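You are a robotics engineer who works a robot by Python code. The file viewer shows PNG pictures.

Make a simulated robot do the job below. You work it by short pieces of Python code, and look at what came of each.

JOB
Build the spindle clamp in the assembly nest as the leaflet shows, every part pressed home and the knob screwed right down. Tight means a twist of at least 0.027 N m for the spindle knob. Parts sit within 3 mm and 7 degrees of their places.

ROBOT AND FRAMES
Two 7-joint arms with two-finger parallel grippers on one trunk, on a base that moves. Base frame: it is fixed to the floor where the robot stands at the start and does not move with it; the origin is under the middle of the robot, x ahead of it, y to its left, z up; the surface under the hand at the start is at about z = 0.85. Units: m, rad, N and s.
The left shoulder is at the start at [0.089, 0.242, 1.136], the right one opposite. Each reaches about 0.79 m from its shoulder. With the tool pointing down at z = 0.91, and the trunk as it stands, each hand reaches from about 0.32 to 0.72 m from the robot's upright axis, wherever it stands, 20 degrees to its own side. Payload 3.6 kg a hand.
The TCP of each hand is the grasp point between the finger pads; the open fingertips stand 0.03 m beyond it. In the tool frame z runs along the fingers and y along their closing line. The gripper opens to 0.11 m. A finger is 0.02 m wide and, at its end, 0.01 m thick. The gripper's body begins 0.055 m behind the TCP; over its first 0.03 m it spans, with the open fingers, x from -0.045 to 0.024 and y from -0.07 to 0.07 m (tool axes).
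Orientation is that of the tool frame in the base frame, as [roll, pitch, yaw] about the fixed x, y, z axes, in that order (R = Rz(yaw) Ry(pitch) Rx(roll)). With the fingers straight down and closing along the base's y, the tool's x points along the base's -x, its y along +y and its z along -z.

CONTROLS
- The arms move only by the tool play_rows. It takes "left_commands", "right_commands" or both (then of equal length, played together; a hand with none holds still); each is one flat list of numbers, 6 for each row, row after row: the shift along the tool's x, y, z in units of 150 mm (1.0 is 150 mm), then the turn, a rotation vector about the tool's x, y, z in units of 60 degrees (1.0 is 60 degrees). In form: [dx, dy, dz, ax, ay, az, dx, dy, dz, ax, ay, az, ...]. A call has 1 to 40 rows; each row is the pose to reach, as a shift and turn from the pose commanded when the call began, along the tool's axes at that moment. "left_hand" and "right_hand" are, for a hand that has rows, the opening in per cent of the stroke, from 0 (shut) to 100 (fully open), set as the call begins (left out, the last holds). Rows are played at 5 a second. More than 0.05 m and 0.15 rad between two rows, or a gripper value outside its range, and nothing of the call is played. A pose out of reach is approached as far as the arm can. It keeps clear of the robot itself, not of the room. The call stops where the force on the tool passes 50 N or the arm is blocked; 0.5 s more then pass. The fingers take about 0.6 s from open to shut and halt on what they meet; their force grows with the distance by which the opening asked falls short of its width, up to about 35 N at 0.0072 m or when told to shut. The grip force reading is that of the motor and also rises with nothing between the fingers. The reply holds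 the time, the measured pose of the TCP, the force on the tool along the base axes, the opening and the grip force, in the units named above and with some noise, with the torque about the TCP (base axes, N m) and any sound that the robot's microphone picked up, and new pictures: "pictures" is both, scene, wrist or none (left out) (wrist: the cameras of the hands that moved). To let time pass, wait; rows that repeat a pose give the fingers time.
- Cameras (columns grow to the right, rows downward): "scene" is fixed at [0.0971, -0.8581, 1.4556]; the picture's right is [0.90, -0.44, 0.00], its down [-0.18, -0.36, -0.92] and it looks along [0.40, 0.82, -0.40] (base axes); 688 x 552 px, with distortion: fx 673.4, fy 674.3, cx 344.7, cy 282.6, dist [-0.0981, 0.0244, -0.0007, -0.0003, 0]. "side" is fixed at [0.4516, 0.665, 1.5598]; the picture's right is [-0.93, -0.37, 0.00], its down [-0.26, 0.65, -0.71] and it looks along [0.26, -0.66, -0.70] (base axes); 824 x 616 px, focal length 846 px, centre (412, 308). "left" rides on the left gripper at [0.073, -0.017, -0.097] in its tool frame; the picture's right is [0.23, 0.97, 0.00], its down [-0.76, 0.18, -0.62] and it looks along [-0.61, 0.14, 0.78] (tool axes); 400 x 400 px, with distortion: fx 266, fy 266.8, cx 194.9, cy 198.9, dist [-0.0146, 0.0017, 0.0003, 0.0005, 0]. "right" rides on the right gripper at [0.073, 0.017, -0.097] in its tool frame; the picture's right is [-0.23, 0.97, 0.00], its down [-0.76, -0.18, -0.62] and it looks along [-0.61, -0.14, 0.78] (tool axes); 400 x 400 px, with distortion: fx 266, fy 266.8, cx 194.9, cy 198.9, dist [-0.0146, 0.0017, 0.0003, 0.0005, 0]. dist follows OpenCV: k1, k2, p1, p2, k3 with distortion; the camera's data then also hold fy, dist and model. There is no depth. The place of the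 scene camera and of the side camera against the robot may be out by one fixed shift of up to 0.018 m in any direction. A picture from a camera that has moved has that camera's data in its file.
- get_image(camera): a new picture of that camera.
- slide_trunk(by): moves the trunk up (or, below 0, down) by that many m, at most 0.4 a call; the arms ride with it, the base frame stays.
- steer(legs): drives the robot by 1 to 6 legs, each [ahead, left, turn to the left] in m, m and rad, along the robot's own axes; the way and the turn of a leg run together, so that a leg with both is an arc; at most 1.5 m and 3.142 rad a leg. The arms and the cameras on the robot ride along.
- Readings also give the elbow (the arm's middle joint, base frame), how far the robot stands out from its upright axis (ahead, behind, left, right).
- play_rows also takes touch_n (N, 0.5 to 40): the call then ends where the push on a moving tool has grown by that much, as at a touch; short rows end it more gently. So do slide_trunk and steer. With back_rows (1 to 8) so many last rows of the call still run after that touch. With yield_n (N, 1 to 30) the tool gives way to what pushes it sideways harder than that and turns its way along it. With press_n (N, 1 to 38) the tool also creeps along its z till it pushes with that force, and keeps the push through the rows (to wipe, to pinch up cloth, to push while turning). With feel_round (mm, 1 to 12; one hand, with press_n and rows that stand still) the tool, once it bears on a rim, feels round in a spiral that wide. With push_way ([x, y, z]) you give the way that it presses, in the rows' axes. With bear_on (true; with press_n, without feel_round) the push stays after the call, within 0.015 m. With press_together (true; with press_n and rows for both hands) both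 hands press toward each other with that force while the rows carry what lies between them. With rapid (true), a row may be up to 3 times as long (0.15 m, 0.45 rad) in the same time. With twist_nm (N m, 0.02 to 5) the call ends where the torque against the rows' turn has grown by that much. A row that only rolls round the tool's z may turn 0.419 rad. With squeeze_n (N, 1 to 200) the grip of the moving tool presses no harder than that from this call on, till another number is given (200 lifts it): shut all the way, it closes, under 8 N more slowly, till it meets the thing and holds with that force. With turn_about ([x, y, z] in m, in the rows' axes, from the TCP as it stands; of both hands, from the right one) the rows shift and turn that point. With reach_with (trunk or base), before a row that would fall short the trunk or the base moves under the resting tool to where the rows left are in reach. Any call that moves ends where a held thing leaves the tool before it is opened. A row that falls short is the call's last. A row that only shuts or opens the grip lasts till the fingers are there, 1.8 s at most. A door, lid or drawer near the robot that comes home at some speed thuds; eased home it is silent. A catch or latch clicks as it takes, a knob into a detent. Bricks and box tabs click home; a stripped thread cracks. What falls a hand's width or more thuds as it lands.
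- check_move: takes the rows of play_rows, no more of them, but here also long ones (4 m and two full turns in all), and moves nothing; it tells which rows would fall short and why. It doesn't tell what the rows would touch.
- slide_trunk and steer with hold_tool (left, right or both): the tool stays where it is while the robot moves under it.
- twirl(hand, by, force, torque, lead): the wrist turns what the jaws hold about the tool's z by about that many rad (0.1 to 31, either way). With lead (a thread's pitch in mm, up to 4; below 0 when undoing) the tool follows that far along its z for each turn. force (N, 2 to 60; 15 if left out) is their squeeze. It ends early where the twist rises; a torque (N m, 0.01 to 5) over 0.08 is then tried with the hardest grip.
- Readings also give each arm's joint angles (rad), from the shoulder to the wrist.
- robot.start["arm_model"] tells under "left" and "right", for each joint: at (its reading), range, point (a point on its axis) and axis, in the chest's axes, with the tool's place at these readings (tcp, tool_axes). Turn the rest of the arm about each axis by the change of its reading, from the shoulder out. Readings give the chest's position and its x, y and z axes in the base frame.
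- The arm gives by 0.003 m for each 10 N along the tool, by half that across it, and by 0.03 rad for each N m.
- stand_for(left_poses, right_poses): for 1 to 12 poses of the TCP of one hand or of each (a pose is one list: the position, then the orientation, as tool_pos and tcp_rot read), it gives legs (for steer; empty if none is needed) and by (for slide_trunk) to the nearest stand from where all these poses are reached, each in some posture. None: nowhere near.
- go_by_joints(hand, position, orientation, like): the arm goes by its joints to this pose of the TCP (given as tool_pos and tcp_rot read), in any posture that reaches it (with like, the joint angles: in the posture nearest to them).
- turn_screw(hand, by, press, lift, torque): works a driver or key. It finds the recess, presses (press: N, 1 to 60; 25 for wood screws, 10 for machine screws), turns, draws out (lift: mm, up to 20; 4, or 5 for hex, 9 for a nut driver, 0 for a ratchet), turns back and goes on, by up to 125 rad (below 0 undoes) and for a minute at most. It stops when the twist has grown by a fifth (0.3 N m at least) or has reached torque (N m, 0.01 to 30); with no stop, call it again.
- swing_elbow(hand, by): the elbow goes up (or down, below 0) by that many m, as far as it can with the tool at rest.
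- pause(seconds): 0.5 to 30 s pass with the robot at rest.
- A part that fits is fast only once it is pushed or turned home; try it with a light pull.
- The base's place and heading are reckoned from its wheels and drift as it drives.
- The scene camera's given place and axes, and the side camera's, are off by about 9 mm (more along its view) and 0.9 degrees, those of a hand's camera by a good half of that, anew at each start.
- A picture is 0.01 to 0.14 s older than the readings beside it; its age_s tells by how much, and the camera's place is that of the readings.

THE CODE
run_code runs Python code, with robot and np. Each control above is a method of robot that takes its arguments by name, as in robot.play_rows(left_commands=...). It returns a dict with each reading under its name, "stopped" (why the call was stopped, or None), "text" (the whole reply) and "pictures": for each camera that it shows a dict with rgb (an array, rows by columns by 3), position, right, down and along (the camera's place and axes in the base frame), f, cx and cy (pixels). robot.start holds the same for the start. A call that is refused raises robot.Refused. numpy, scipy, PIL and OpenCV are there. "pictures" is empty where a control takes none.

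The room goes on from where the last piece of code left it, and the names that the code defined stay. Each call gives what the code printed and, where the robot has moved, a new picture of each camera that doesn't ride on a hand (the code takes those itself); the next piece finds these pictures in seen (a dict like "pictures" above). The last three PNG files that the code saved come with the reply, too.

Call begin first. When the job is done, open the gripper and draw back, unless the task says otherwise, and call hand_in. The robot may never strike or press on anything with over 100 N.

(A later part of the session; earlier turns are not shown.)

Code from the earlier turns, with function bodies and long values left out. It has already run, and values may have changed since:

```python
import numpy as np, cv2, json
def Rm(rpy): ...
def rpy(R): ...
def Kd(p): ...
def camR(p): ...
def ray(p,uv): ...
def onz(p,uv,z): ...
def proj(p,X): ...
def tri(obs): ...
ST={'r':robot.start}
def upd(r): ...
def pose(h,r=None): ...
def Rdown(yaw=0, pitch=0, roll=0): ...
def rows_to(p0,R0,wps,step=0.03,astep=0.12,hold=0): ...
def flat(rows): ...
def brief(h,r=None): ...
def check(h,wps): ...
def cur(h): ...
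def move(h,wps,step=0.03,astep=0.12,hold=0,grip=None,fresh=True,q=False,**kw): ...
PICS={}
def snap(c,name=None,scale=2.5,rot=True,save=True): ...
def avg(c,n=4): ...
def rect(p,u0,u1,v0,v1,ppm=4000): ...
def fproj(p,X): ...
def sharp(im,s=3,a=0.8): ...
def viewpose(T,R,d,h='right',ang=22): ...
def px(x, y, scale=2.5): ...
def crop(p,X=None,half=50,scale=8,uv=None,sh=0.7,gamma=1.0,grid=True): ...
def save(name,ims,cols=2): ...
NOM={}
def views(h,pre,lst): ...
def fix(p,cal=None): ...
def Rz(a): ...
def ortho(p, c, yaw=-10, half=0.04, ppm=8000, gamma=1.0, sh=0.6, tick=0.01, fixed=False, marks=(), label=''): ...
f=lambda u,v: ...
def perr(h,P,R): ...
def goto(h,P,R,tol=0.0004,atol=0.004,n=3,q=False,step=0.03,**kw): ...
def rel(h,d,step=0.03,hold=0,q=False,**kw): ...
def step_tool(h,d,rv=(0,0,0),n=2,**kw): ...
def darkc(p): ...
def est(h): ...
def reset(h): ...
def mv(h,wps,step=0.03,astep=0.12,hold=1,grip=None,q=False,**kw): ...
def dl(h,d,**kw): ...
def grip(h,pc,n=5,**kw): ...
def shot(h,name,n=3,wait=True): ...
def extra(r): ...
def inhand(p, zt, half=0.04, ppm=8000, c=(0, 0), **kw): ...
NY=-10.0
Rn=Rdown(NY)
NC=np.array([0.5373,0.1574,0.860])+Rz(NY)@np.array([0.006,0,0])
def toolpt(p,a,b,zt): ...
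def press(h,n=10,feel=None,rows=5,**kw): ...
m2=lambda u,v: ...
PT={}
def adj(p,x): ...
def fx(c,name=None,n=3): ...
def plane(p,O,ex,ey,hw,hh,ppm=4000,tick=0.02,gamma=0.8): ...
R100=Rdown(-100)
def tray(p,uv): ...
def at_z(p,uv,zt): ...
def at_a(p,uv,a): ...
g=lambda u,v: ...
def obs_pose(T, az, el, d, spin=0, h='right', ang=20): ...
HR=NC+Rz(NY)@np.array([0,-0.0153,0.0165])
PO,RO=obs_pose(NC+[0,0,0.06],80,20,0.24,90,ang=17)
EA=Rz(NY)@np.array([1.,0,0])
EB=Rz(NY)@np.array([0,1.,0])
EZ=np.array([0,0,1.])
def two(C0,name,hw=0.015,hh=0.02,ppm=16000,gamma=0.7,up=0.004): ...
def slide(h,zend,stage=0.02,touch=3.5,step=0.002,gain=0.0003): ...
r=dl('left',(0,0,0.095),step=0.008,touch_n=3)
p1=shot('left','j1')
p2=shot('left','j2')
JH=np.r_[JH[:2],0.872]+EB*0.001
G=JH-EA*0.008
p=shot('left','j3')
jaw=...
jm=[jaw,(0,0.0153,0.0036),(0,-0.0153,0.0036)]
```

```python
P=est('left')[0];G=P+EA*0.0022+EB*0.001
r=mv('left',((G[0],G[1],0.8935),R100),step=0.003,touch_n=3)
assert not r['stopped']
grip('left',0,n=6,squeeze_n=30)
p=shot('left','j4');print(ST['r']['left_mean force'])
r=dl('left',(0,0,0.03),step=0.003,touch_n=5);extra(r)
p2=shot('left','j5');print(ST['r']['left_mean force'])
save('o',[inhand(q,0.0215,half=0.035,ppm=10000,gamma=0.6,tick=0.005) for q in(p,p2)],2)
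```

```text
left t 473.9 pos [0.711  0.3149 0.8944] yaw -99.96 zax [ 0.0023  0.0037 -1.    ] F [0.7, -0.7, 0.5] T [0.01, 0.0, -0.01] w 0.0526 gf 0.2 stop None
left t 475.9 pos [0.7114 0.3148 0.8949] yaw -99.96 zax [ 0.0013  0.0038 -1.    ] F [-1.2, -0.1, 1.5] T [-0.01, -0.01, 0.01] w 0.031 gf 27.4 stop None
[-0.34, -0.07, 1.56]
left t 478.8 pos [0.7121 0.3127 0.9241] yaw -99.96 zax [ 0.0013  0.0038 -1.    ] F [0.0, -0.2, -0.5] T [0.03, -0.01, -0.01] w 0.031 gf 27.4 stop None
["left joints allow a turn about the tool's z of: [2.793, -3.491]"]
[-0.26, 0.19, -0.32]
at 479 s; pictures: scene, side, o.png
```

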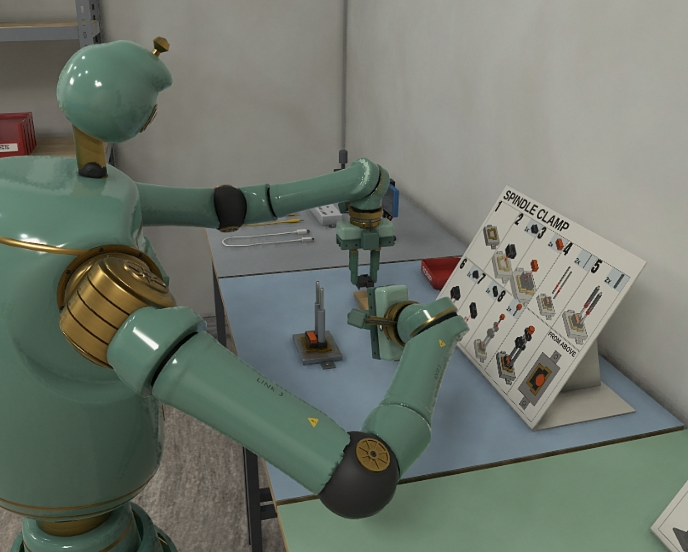

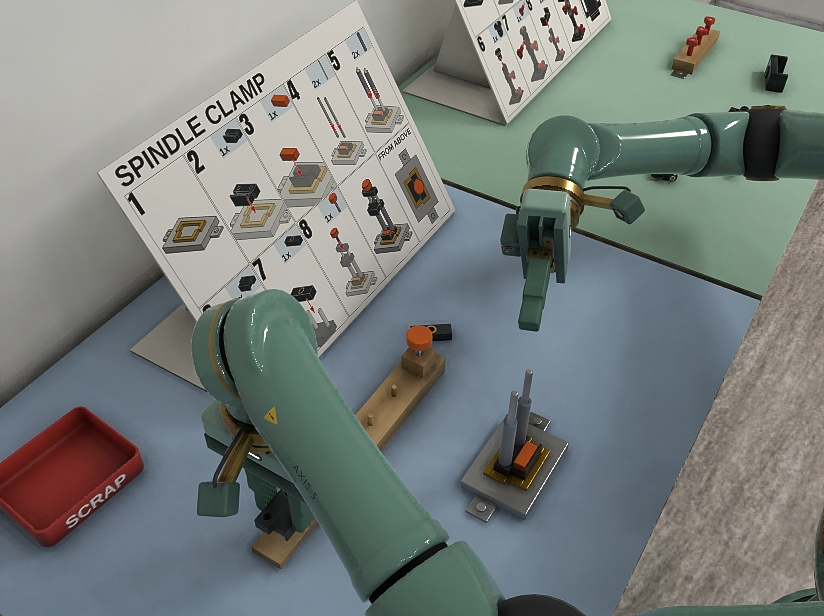

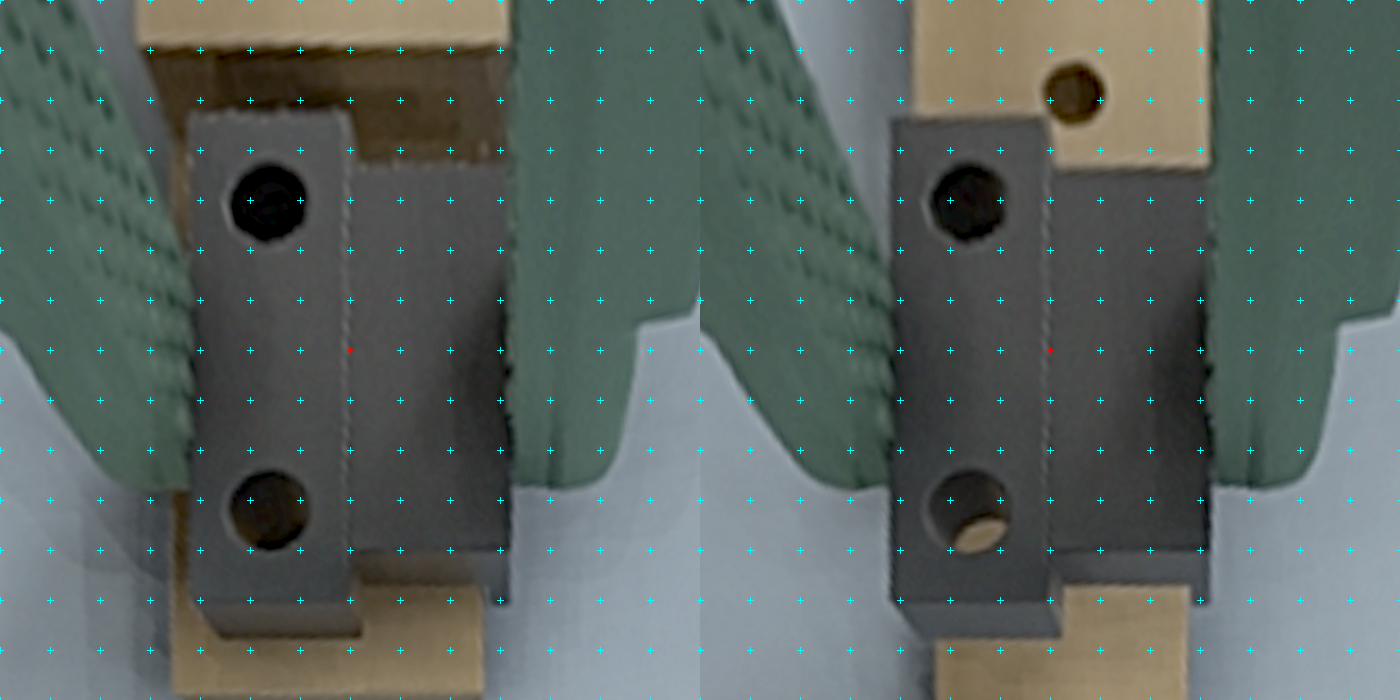

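```python
RT=np.r_[NC[:2],0.982]
T=RT-Rz(-100)@np.array([-0.0006,0.0081,0])
A=T-EB*0.018
mv('left',[((0.70,0.31,1.05),R100),((A[0],A[1],1.05),R100)],step=0.025)
r=mv('left',((A[0],A[1],1.024),R100),step=0.005,touch_n=3)
pl=shot('left','j6l');pr=shot('right','j6r',wait=False)
rm=[(0,0.0153,0.0031),(0,-0.0153,0.0031)]
save('o',np.hstack([ortho(pl,RT,yaw=NY,half=0.03,ppm=12000,gamma=0.7,tick=0.005,marks=rm),sharp(plane(pr,RT-EB*0.0153,EA,-EZ,0.032,0.03,12000,tick=0.005,gamma=0.7),9,0.3)]))
print(Rz(-NY)@(toolpt(pl,-0.0006,0.0081,0.032)-RT))
```

```text
left t 483.1 pos [0.532  0.1388 1.0507] yaw -99.96 zax [-0.0031 -0.0025 -1.    ] F [-0.3, 0.6, -0.8] T [-0.03, 0.0, 0.01] w 0.031 gf 27.8 stop None
left t 484.9 pos [0.5327 0.1404 1.0244] yaw -99.96 zax [-0.0031 -0.0025 -1.    ] F [0.6, 0.7, 0.8] T [0.0, -0.02, 0.0] w 0.031 gf 28.0 stop None
[ 0.0002 -0.0181  0.0104]
at 485 s; pictures: scene, side, o.png
```

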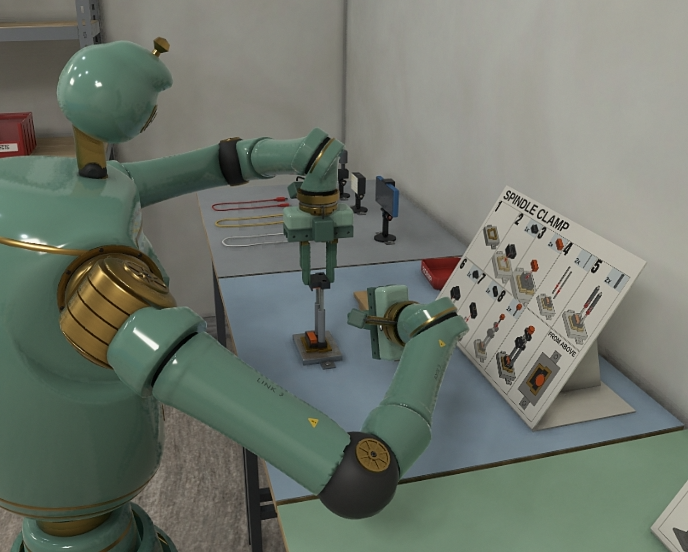

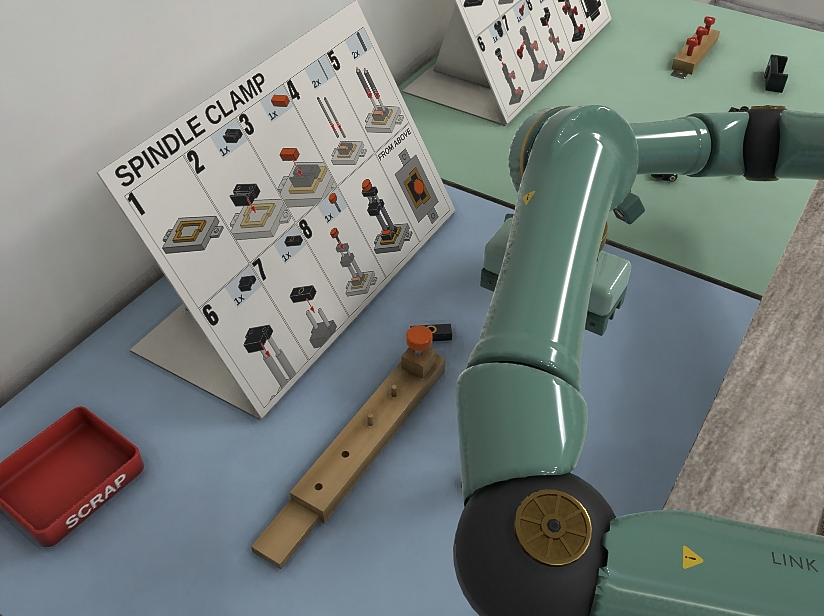

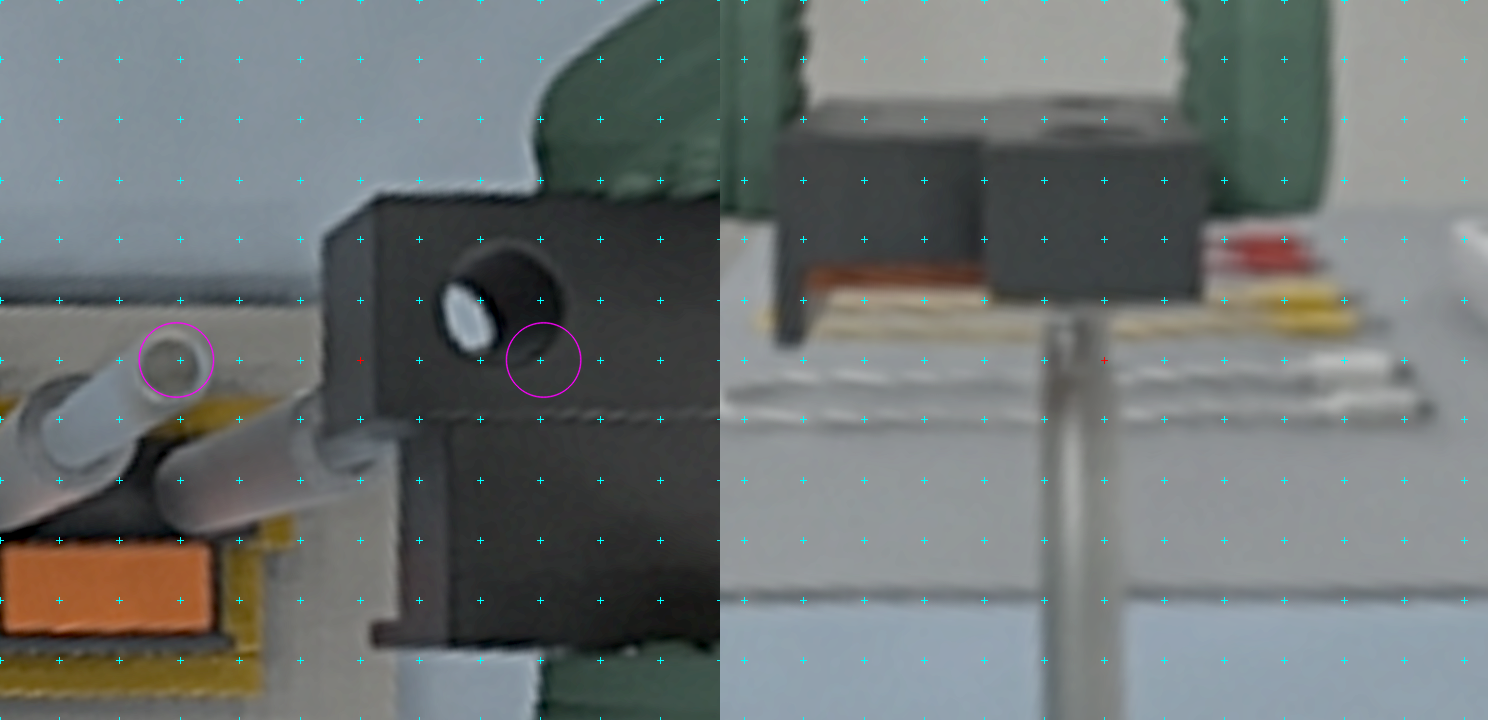

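```python
dl('left',-EA*0.0009+EB*0.0184,step=0.006)
r=dl('left',-EZ*0.006,step=0.002,touch_n=2.5)
def two2(C0,name,hw=0.032,hh=0.025,ppm=12000,gamma=0.7,marks=()):
    pl=shot('left',name+'l');pr=shot('right',name+'r',wait=False)
    save('o',np.hstack([ortho(pl,C0,yaw=NY,half=hh,ppm=ppm,gamma=gamma,tick=0.005,marks=marks),sharp(plane(pr,C0-EB*0.0153,EA,-EZ,hw,hh,ppm,tick=0.005,gamma=gamma),9,0.3)]));return pl,pr
pl,pr=two2(RT,'j7',hh=0.03,marks=rm)
print(Rz(-NY)@(toolpt(pl,-0.0006,0.0081,0.032)-RT))
```

```text
left t 486.5 pos [0.5345 0.1579 1.0228] yaw -99.96 zax [-0.0034 -0.0045 -1.    ] F [-0.8, 1.0, 0.6] T [0.0, 0.02, 0.0] w 0.031 gf 27.6 stop None
left t 487.5 pos [0.5348 0.1589 1.0184] yaw -99.96 zax [-0.0031 -0.0025 -1.    ] F [0.3, -1.3, -0.1] T [0.04, 0.03, 0.02] w 0.031 gf 28.1 stop None
[-0.0009  0.001   0.0042]
at 488 s; pictures: scene, side, o.png
```

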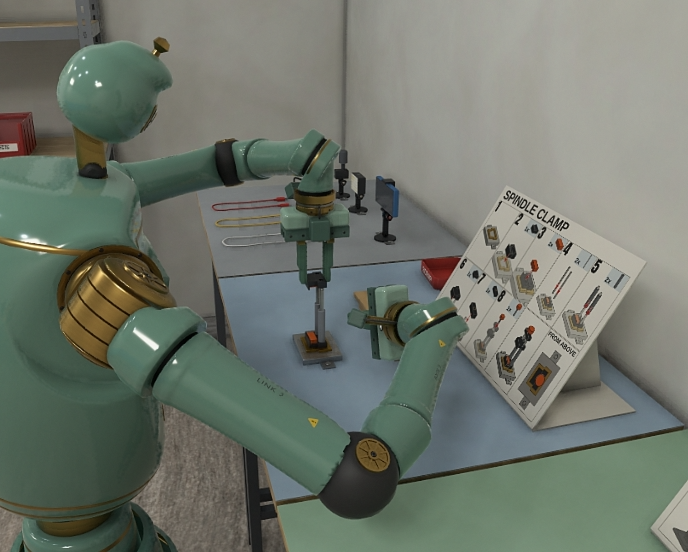

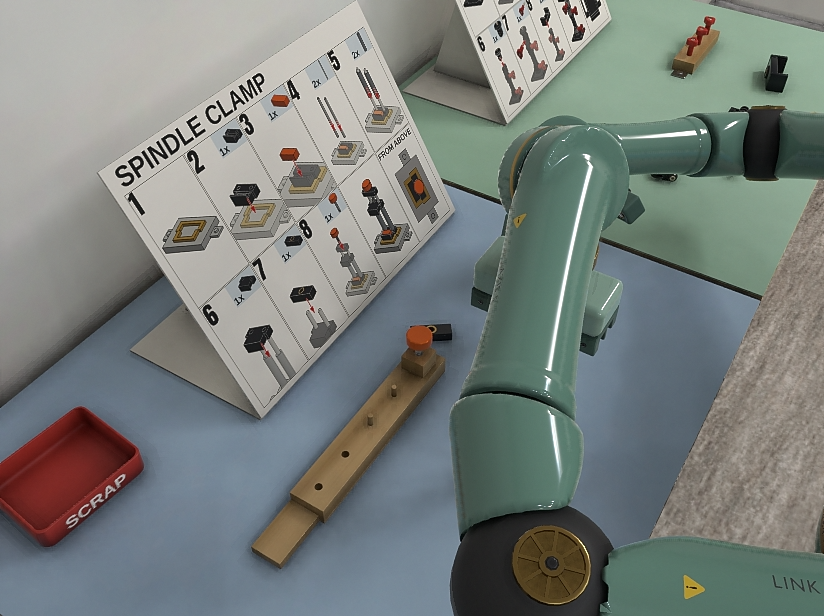

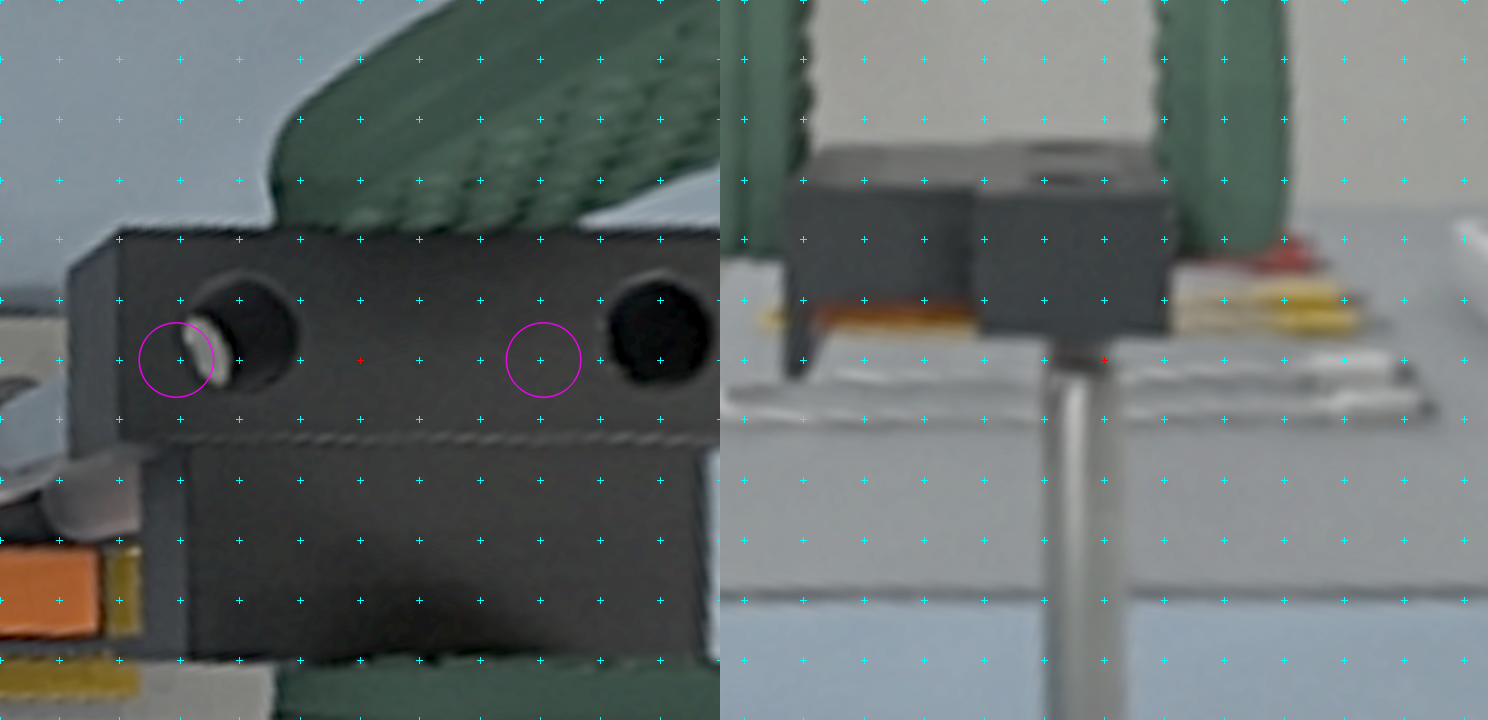

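```python
dl('left',EA*0.0005-EB*0.0002)
r=dl('left',-EZ*0.018,step=0.001,touch_n=2.5);extra(r)
pl,pr=two2(RT,'j8',hh=0.03,marks=rm);print(ST['r']['left_mean force'])
print(Rz(-NY)@(toolpt(pl,-0.0006,0.0081,0.032)-RT))
```

```text
left t 488.5 pos [0.5355 0.1589 1.0176] yaw -99.96 zax [-0.0031 -0.0025 -1.    ] F [0.7, 0.7, -0.4] T [0.02, 0.01, 0.0] w 0.031 gf 27.5 stop None
left t 492.5 pos [0.5347 0.1581 1.0002] yaw -99.96 zax [-0.0031 -0.0025 -1.    ] F [0.1, 0.1, 0.1] T [-0.01, 0.02, 0.0] w 0.031 gf 27.9 stop None
["left joints allow a turn about the tool's z of: [3.84, -3.491]"]
[0.01, -0.2, 0.0]
[-0.0004  0.0007 -0.0139]
at 493 s; pictures: scene, side, o.png
```

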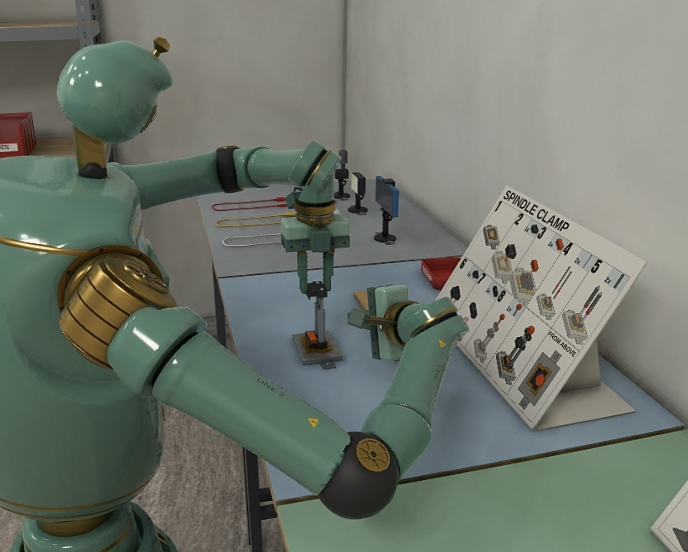

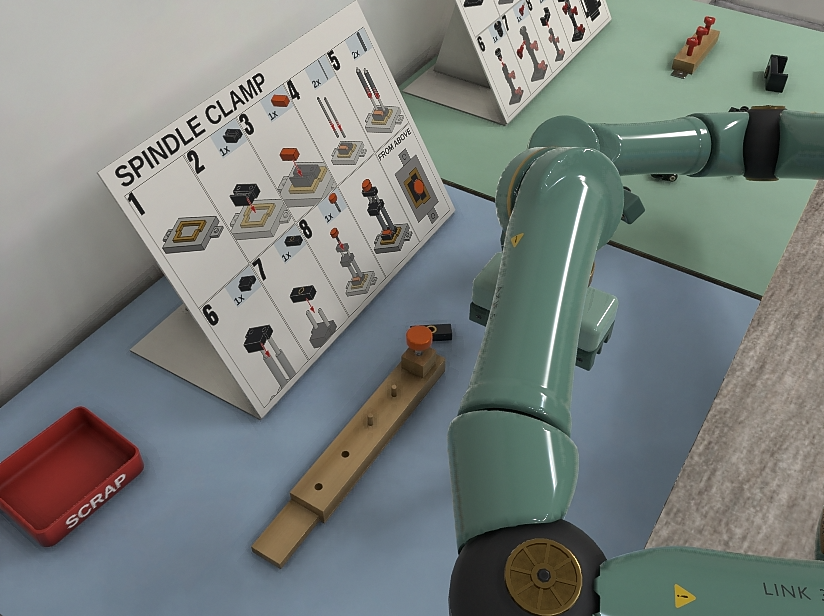

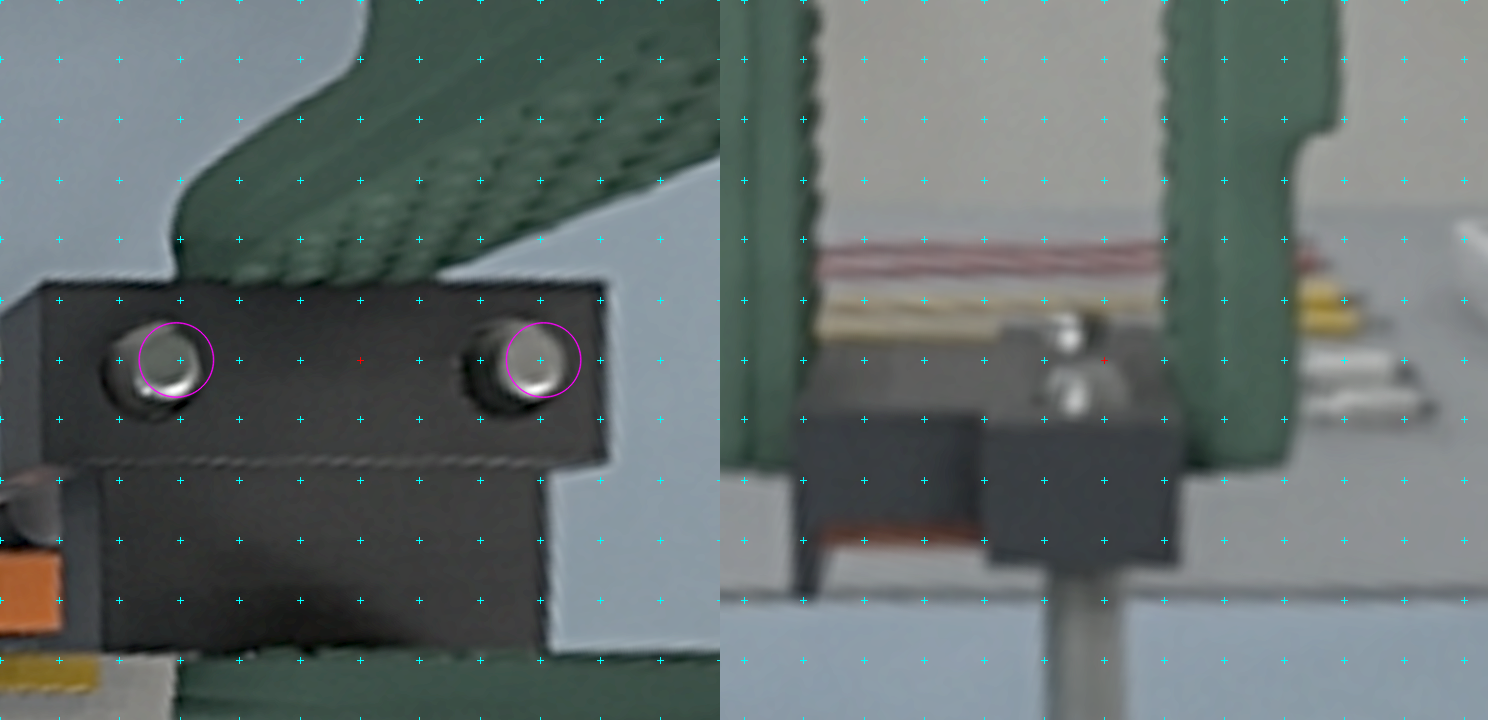

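```python
PJ=est('left')[0]
slide('left',0.965,stage=0.015)
pl,pr=two2(RT-EZ*0.032,'j9',hh=0.03,marks=rm);print(ST['r']['left_mean force'])
print(Rz(-NY)@(toolpt(pl,-0.0006,0.0081,0.032)-RT))
```

```text
[0.5348 0.1579 0.9852] [0.38, 0.22, 0.28] [-0.01, -0.03, 0.0] [] None
[0.5345 0.1582 0.9726] [0.7, -0.35, -0.2] [-0.03, 0.01, 0.01] [] STOP
[0.32, -0.23, -0.45]
[-0.0004  0.0003 -0.0413]
at 499 s; pictures: scene, side, o.png
```

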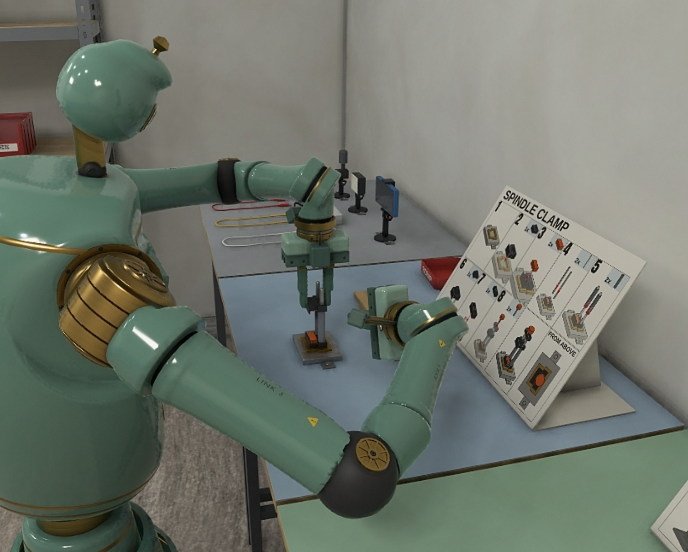

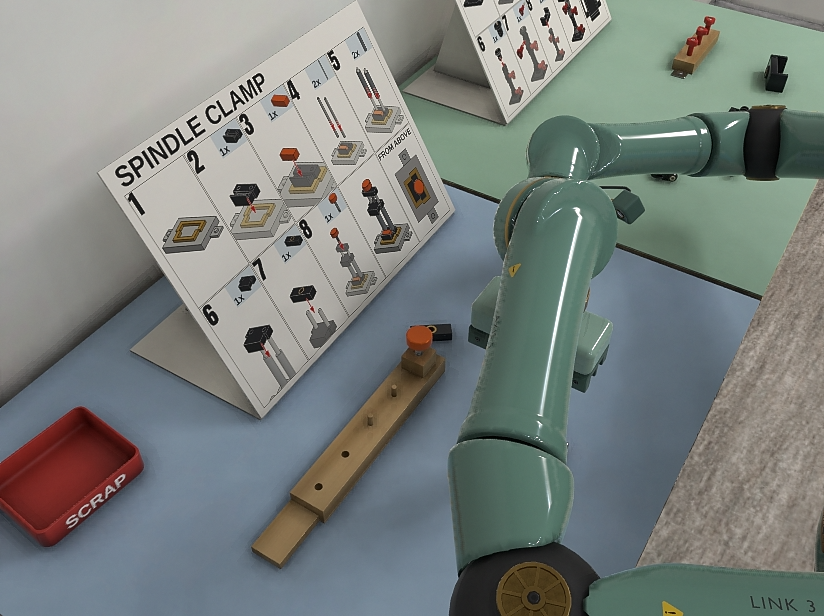

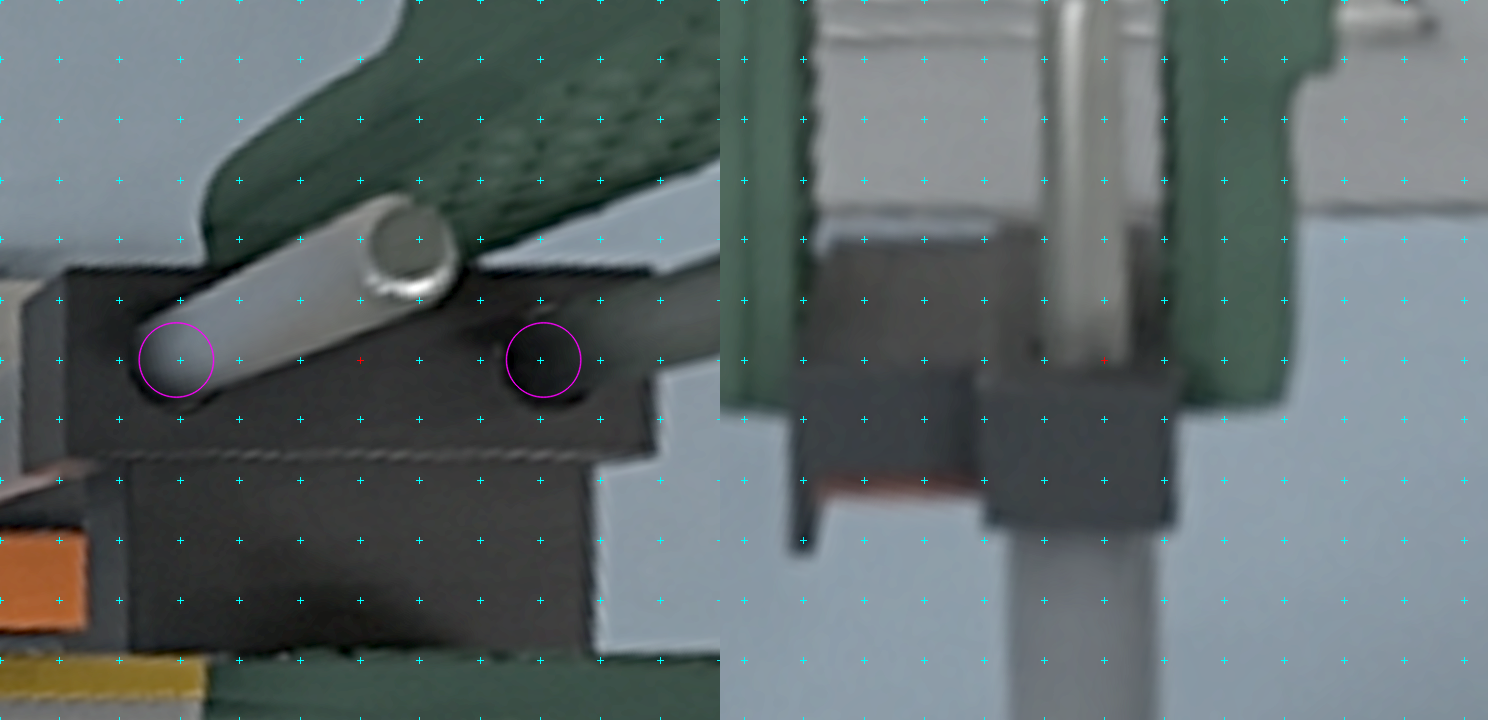

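```python
r=dl('left',(0,0,-0.0048),step=0.001);extra(r)
upd(robot.pause(seconds=1.0));print(ST['r']['left_mean force']);extra(ST['r'])
r=dl('left',(0,0,0.0045),step=0.001);extra(r)
r=grip('left',40);extra(r)
r=dl('left',(0,0,0.06),step=0.008,touch_n=3);extra(r)
pl,pr=two2(RT-EZ*0.031,'j10',hh=0.04,ppm=9000,marks=rm)
```

```text
left t 500.2 pos [0.5342 0.1576 0.9721] yaw -100.13 zax [ 0.0057  0.     -1.    ] F [1.0, 0.6, 11.3] T [0.15, -0.12, 0.04] w 0.031 gf 27.8 stop None
["left joints allow a turn about the tool's z of: [3.84, -3.665]"]
[0.62, 2.02, 10.89]
[]
left t 502.5 pos [0.5347 0.1582 0.9723] yaw -100.01 zax [-0.0003 -0.005  -1.    ] F [1.0, 0.0, 1.7] T [0.03, -0.04, 0.01] w 0.031 gf 27.2 stop None
["left joints allow a turn about the tool's z of: [3.84, -3.491]"]
left t 503.9 pos [0.5346 0.1577 0.9723] yaw -100.02 zax [-0.0024 -0.0046 -1.    ] F [0.7, -0.1, -0.3] T [0.03, 0.03, -0.02] w 0.0439 gf 0.0 stop None
["left joints allow a turn about the tool's z of: [3.84, -3.491]"]
left t 506.9 pos [0.5345 0.1569 1.0319] yaw -100.02 zax [-0.0024 -0.0046 -1.    ] F [-0.6, 0.8, -0.5] T [-0.02, -0.01, 0.0] w 0.0439 gf 0.1 stop None
["left joints allow a turn about the tool's z of: [4.014, -3.491]"]
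at 507 s; pictures: scene, side, o.png
```

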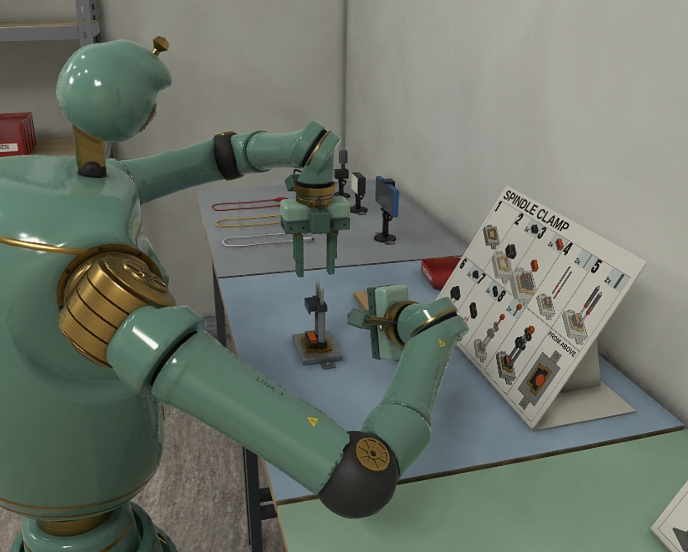

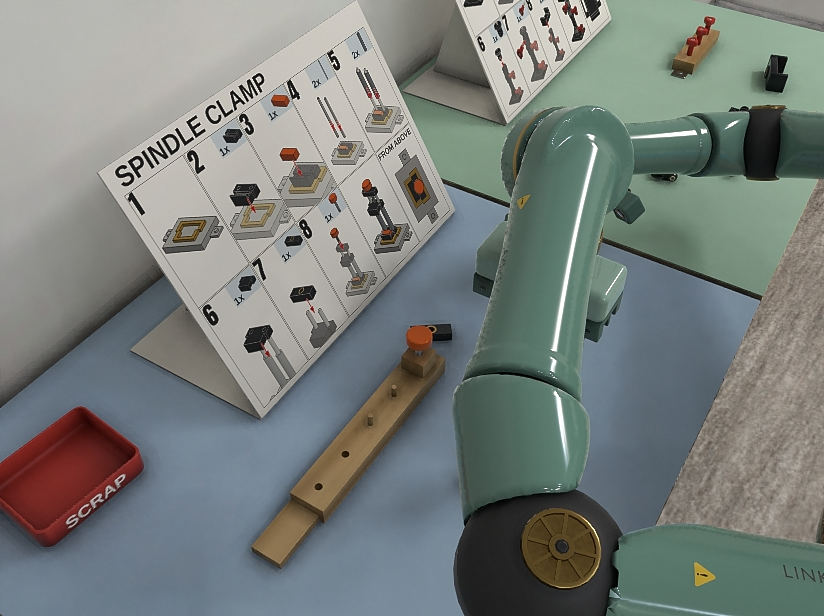

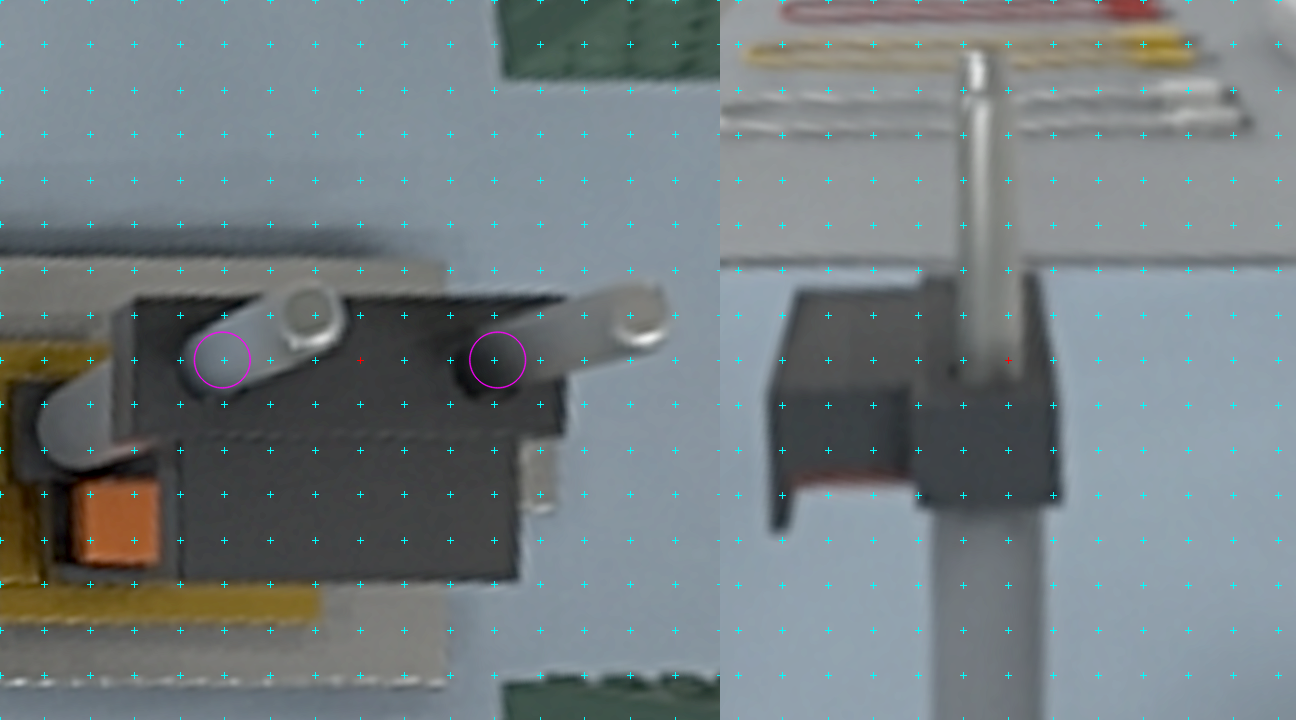

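```python
BR=PT['bridge']
save('o2',[ortho(PICS[k],BR,yaw=0,half=0.06,ppm=5000,gamma=0.6) for k in('lr3','u0')])
mv('right',(PO+np.array([-0.05,-0.16,0.07]),RO))
print(ST['r']['right_elbow'])
wp=[((0.56,0.14,1.06),Rdown(-80)),((0.66,0.04,1.04),Rdown(-55)),((BR[0],BR[1],0.97),Rdown(-55))]
t=check('left',wp+[((BR[0],BR[1],0.885),Rdown(-55))]);print(t)
```

```text
right t 509.3 pos [ 0.5174 -0.1104  1.0301] yaw -11.35 zax [-0.119   0.9381 -0.3253] F [0.2, 0.2, 0.5] T [0.02, -0.02, 0.04] w 0.0002 gf 12.5 stop None
[0.293, -0.383, 0.9711]
left hand would fall short: row 4, 5 (row 4: joint 2 at its end (1 is at the shoulder); short by 0.008 m and 0.0 rad; the last pose is in reach with the trunk moved by -0.05 m; with reach_with the robot looks for a place from which the rows are in reach)
at 509 s; pictures: scene, side, o2.png
```

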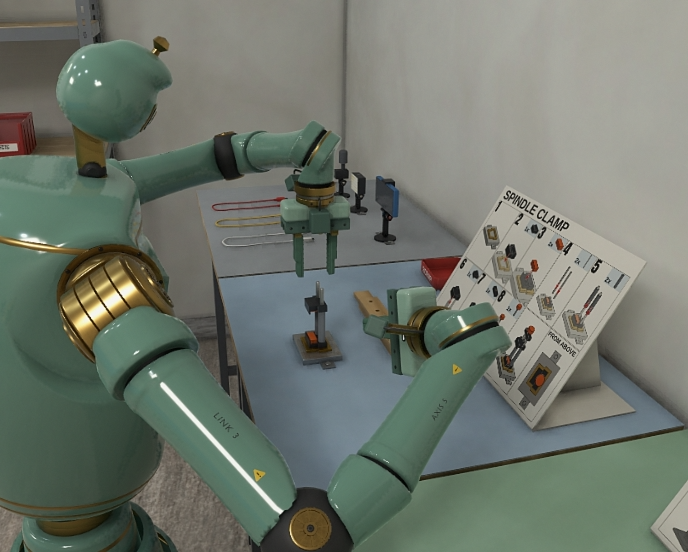

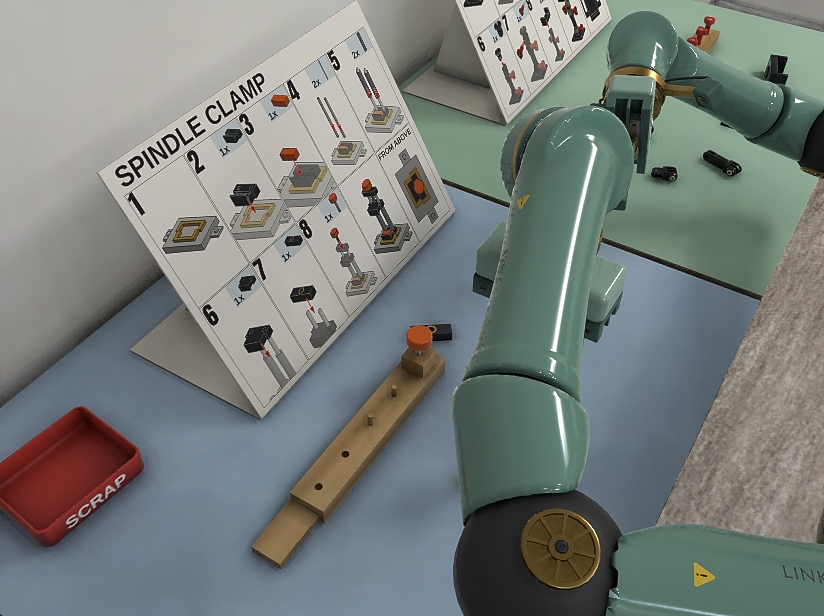

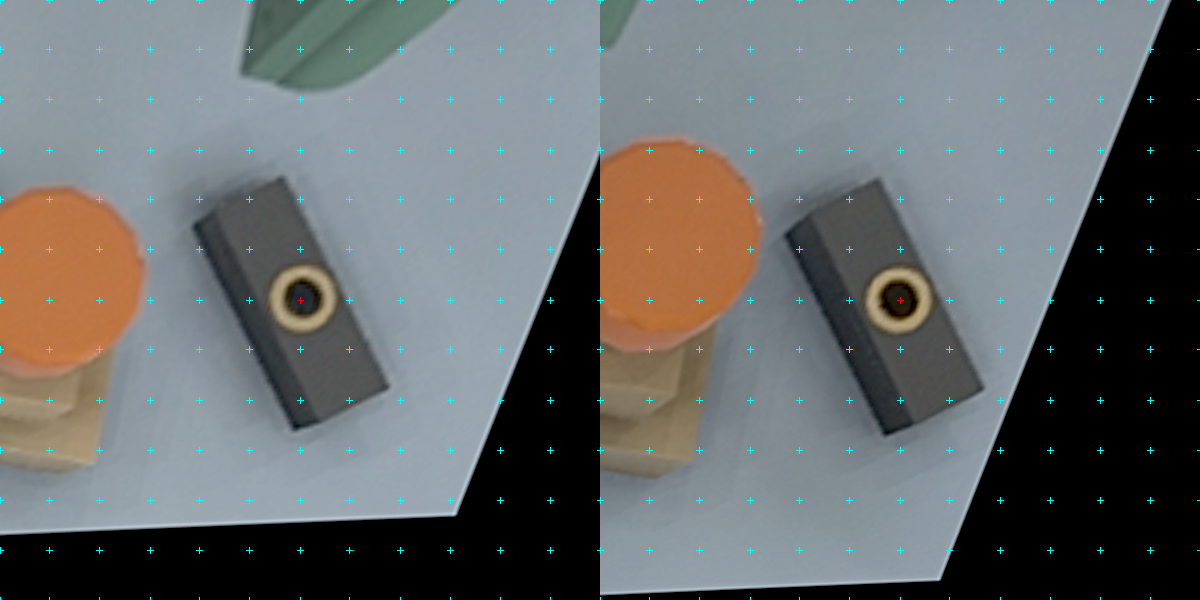

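```python
PV,RV=obs_pose(RT-EZ*0.008,-100,14,0.25,0,h='left',ang=24)
wp=[((0.56,0.28,1.08),Rdown(-100,20)),(PV,RV)]
t=check('left',wp);print(PV,PV+RV@NOM['left'][0],t)
Rbr=Rdown(-64.3)
wr=[((0.55,-0.1,1.06),Rdown(-40,0,30)),((0.62,-0.06,1.04),Rbr),((BR[0],BR[1],0.98),Rbr)]
t2=check('right',wr+[((BR[0],BR[1],0.885),Rbr)]);print(t2)
if 'every' in t and 'every' in t2:
    mv('left',wp,grip=100);print(ST['r']['left_elbow'])
    mv('right',wr,grip=58);print(ST['r']['right_elbow'],ST['r']['right_joint angles'])
    mv('right',((BR[0],BR[1],0.925),Rbr),step=0.01,touch_n=3)
    p=shot('right','g0')
    brm=[[(0.008,0.024),(0.008,-0.024),(-0.008,-0.024),(-0.008,0.024)],(0,0,0.004)]
    save('o',[ortho(p,BR,yaw=-64.3,half=0.035,ppm=10000,gamma=0.6,marks=brm),cv2.resize(p['rgb'],(700,700),interpolation=cv2.INTER_CUBIC)])
    print(Rz(64.3)@(toolpt(p,0,-0.0012,0.06)-BR))
```

```text
[0.5613 0.2762 1.0323] [0.5649 0.3985 1.0333] every row is in reach
every row is in reach
left t 511.7 pos [0.5609 0.2762 1.0303] yaw -99.86 zax [-0.1337 -0.7787 -0.6129] F [0.1, -0.3, -0.2] T [0.0, 0.02, -0.01] w 0.11 gf 0.1 stop None
[0.3641, 0.5654, 1.027]
right t 516.1 pos [0.6811 0.0186 0.9773] yaw -64.26 zax [-0.002  -0.0087 -1.    ] F [-0.4, 0.2, 0.0] T [0.0, -0.01, -0.02] w 0.0639 gf 0.1 stop None
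[0.4801, -0.1855, 1.1269] [1.731, 0.232, -1.361, 1.141, -2.452, 2.168, -1.881]
right t 518.8 pos [0.6828 0.0149 0.9225] yaw -64.15 zax [ 0.0028  0.0002 -1.    ] F [0.2, -0.1, -0.5] T [0.02, -0.02, 0.02] w 0.0639 gf 0.0 stop None
[ 0.0017 -0.0002 -0.0003]
at 519 s; pictures: scene, side, o.png
```

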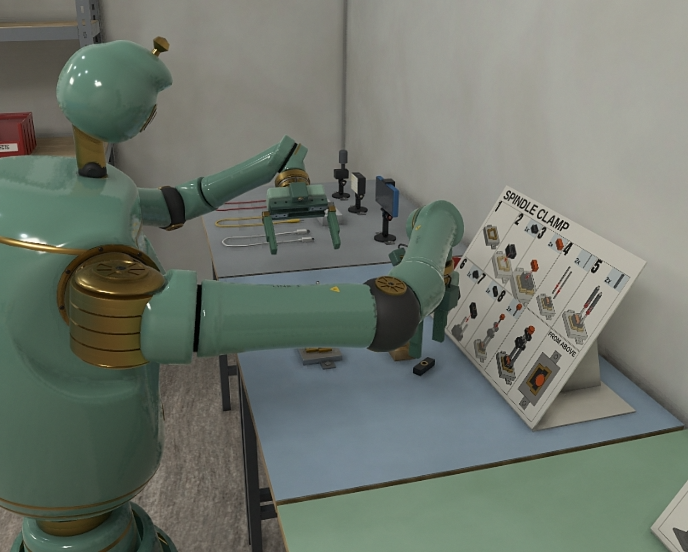

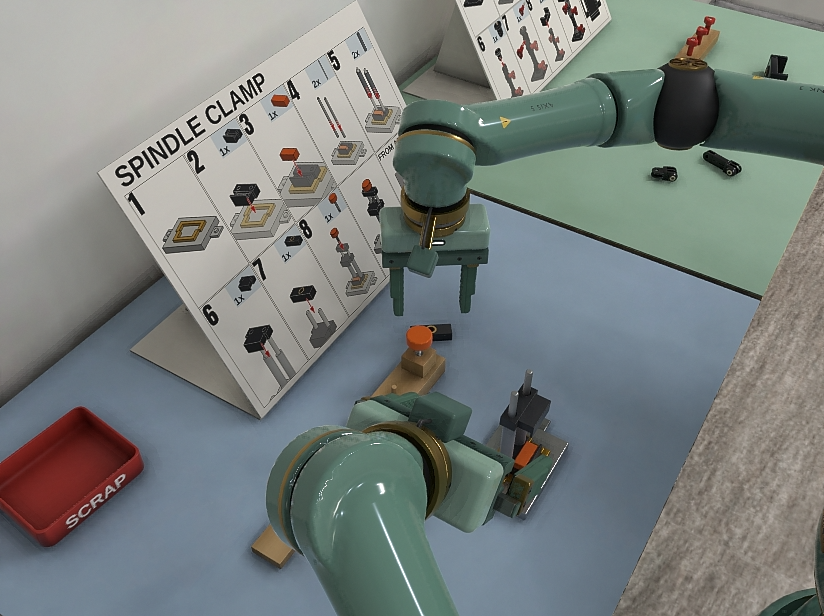

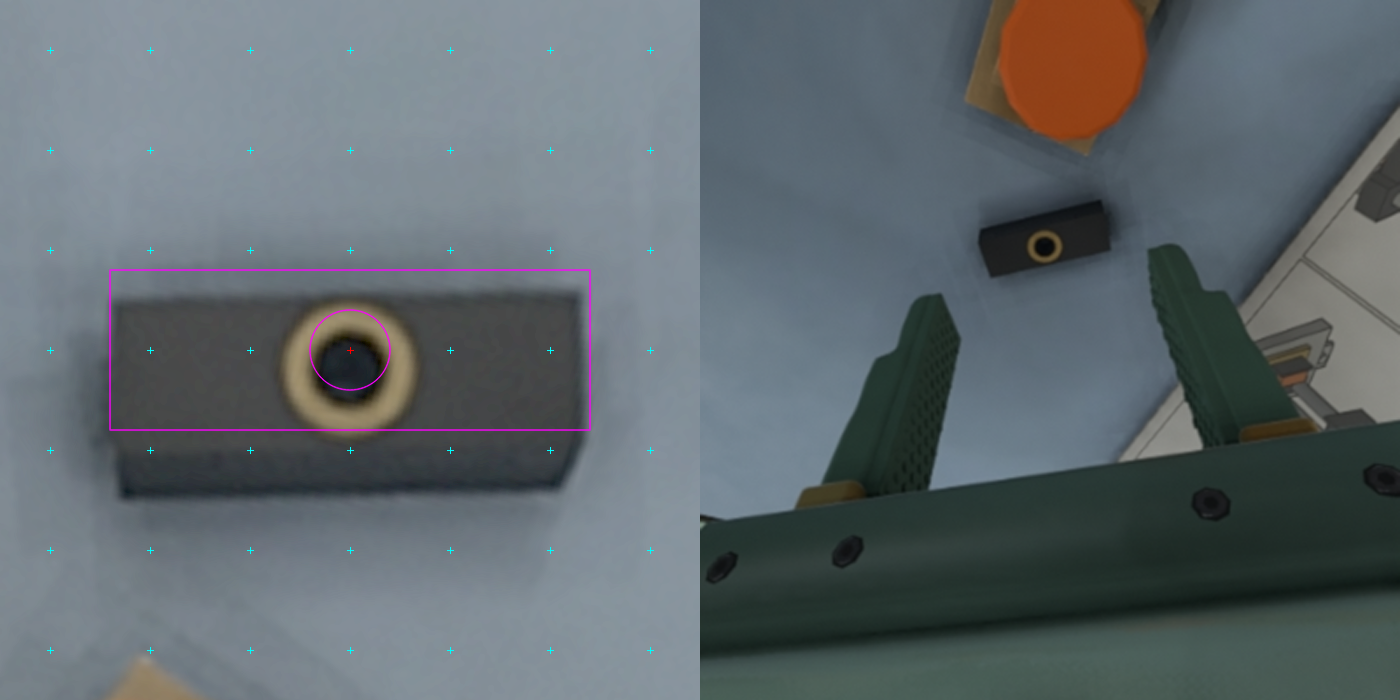

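```python
Rbr=Rdown(-63.4)
P=est('right')[0];G=P+Rz(-64.3)@np.array([-0.003,0.0002,0])
r=mv('right',((G[0],G[1],0.8835),Rbr),step=0.004,touch_n=3)
assert not r['stopped']
p0=shot('right','g1')
grip('right',0,n=6,squeeze_n=32)
p=shot('right','g2');print(ST['r']['right_mean force'])
r=dl('right',(0,0,0.03),step=0.006);extra(r)
p2=shot('right','g3')
save('o',[inhand(q,0.0205,half=0.035,ppm=8000,gamma=0.6,tick=0.005) for q in(p0,p,p2)],3)
```

```text
right t 522.1 pos [0.6817 0.0176 0.8834] yaw -63.75 zax [ 0.0014  0.0007 -1.    ] F [-0.1, 0.2, -0.1] T [0.02, -0.01, -0.01] w 0.0639 gf 0.0 stop None
right t 524.2 pos [0.6819 0.0174 0.8838] yaw -63.29 zax [-0.0005 -0.0003 -1.    ] F [0.0, 0.7, -0.5] T [0.0, -0.02, 0.0] w 0.0472 gf 34.9 stop None
[-0.18, -0.08, -0.27]
right t 526.0 pos [0.6818 0.0174 0.9127] yaw -63.29 zax [-0.0005 -0.0003 -1.    ] F [0.8, -0.2, 0.4] T [0.01, 0.03, 0.0] w 0.0472 gf 34.8 stop None
["right joints allow a turn about the tool's z of: [4.887, -1.222]"]
at 527 s; pictures: scene, side, o.png
```

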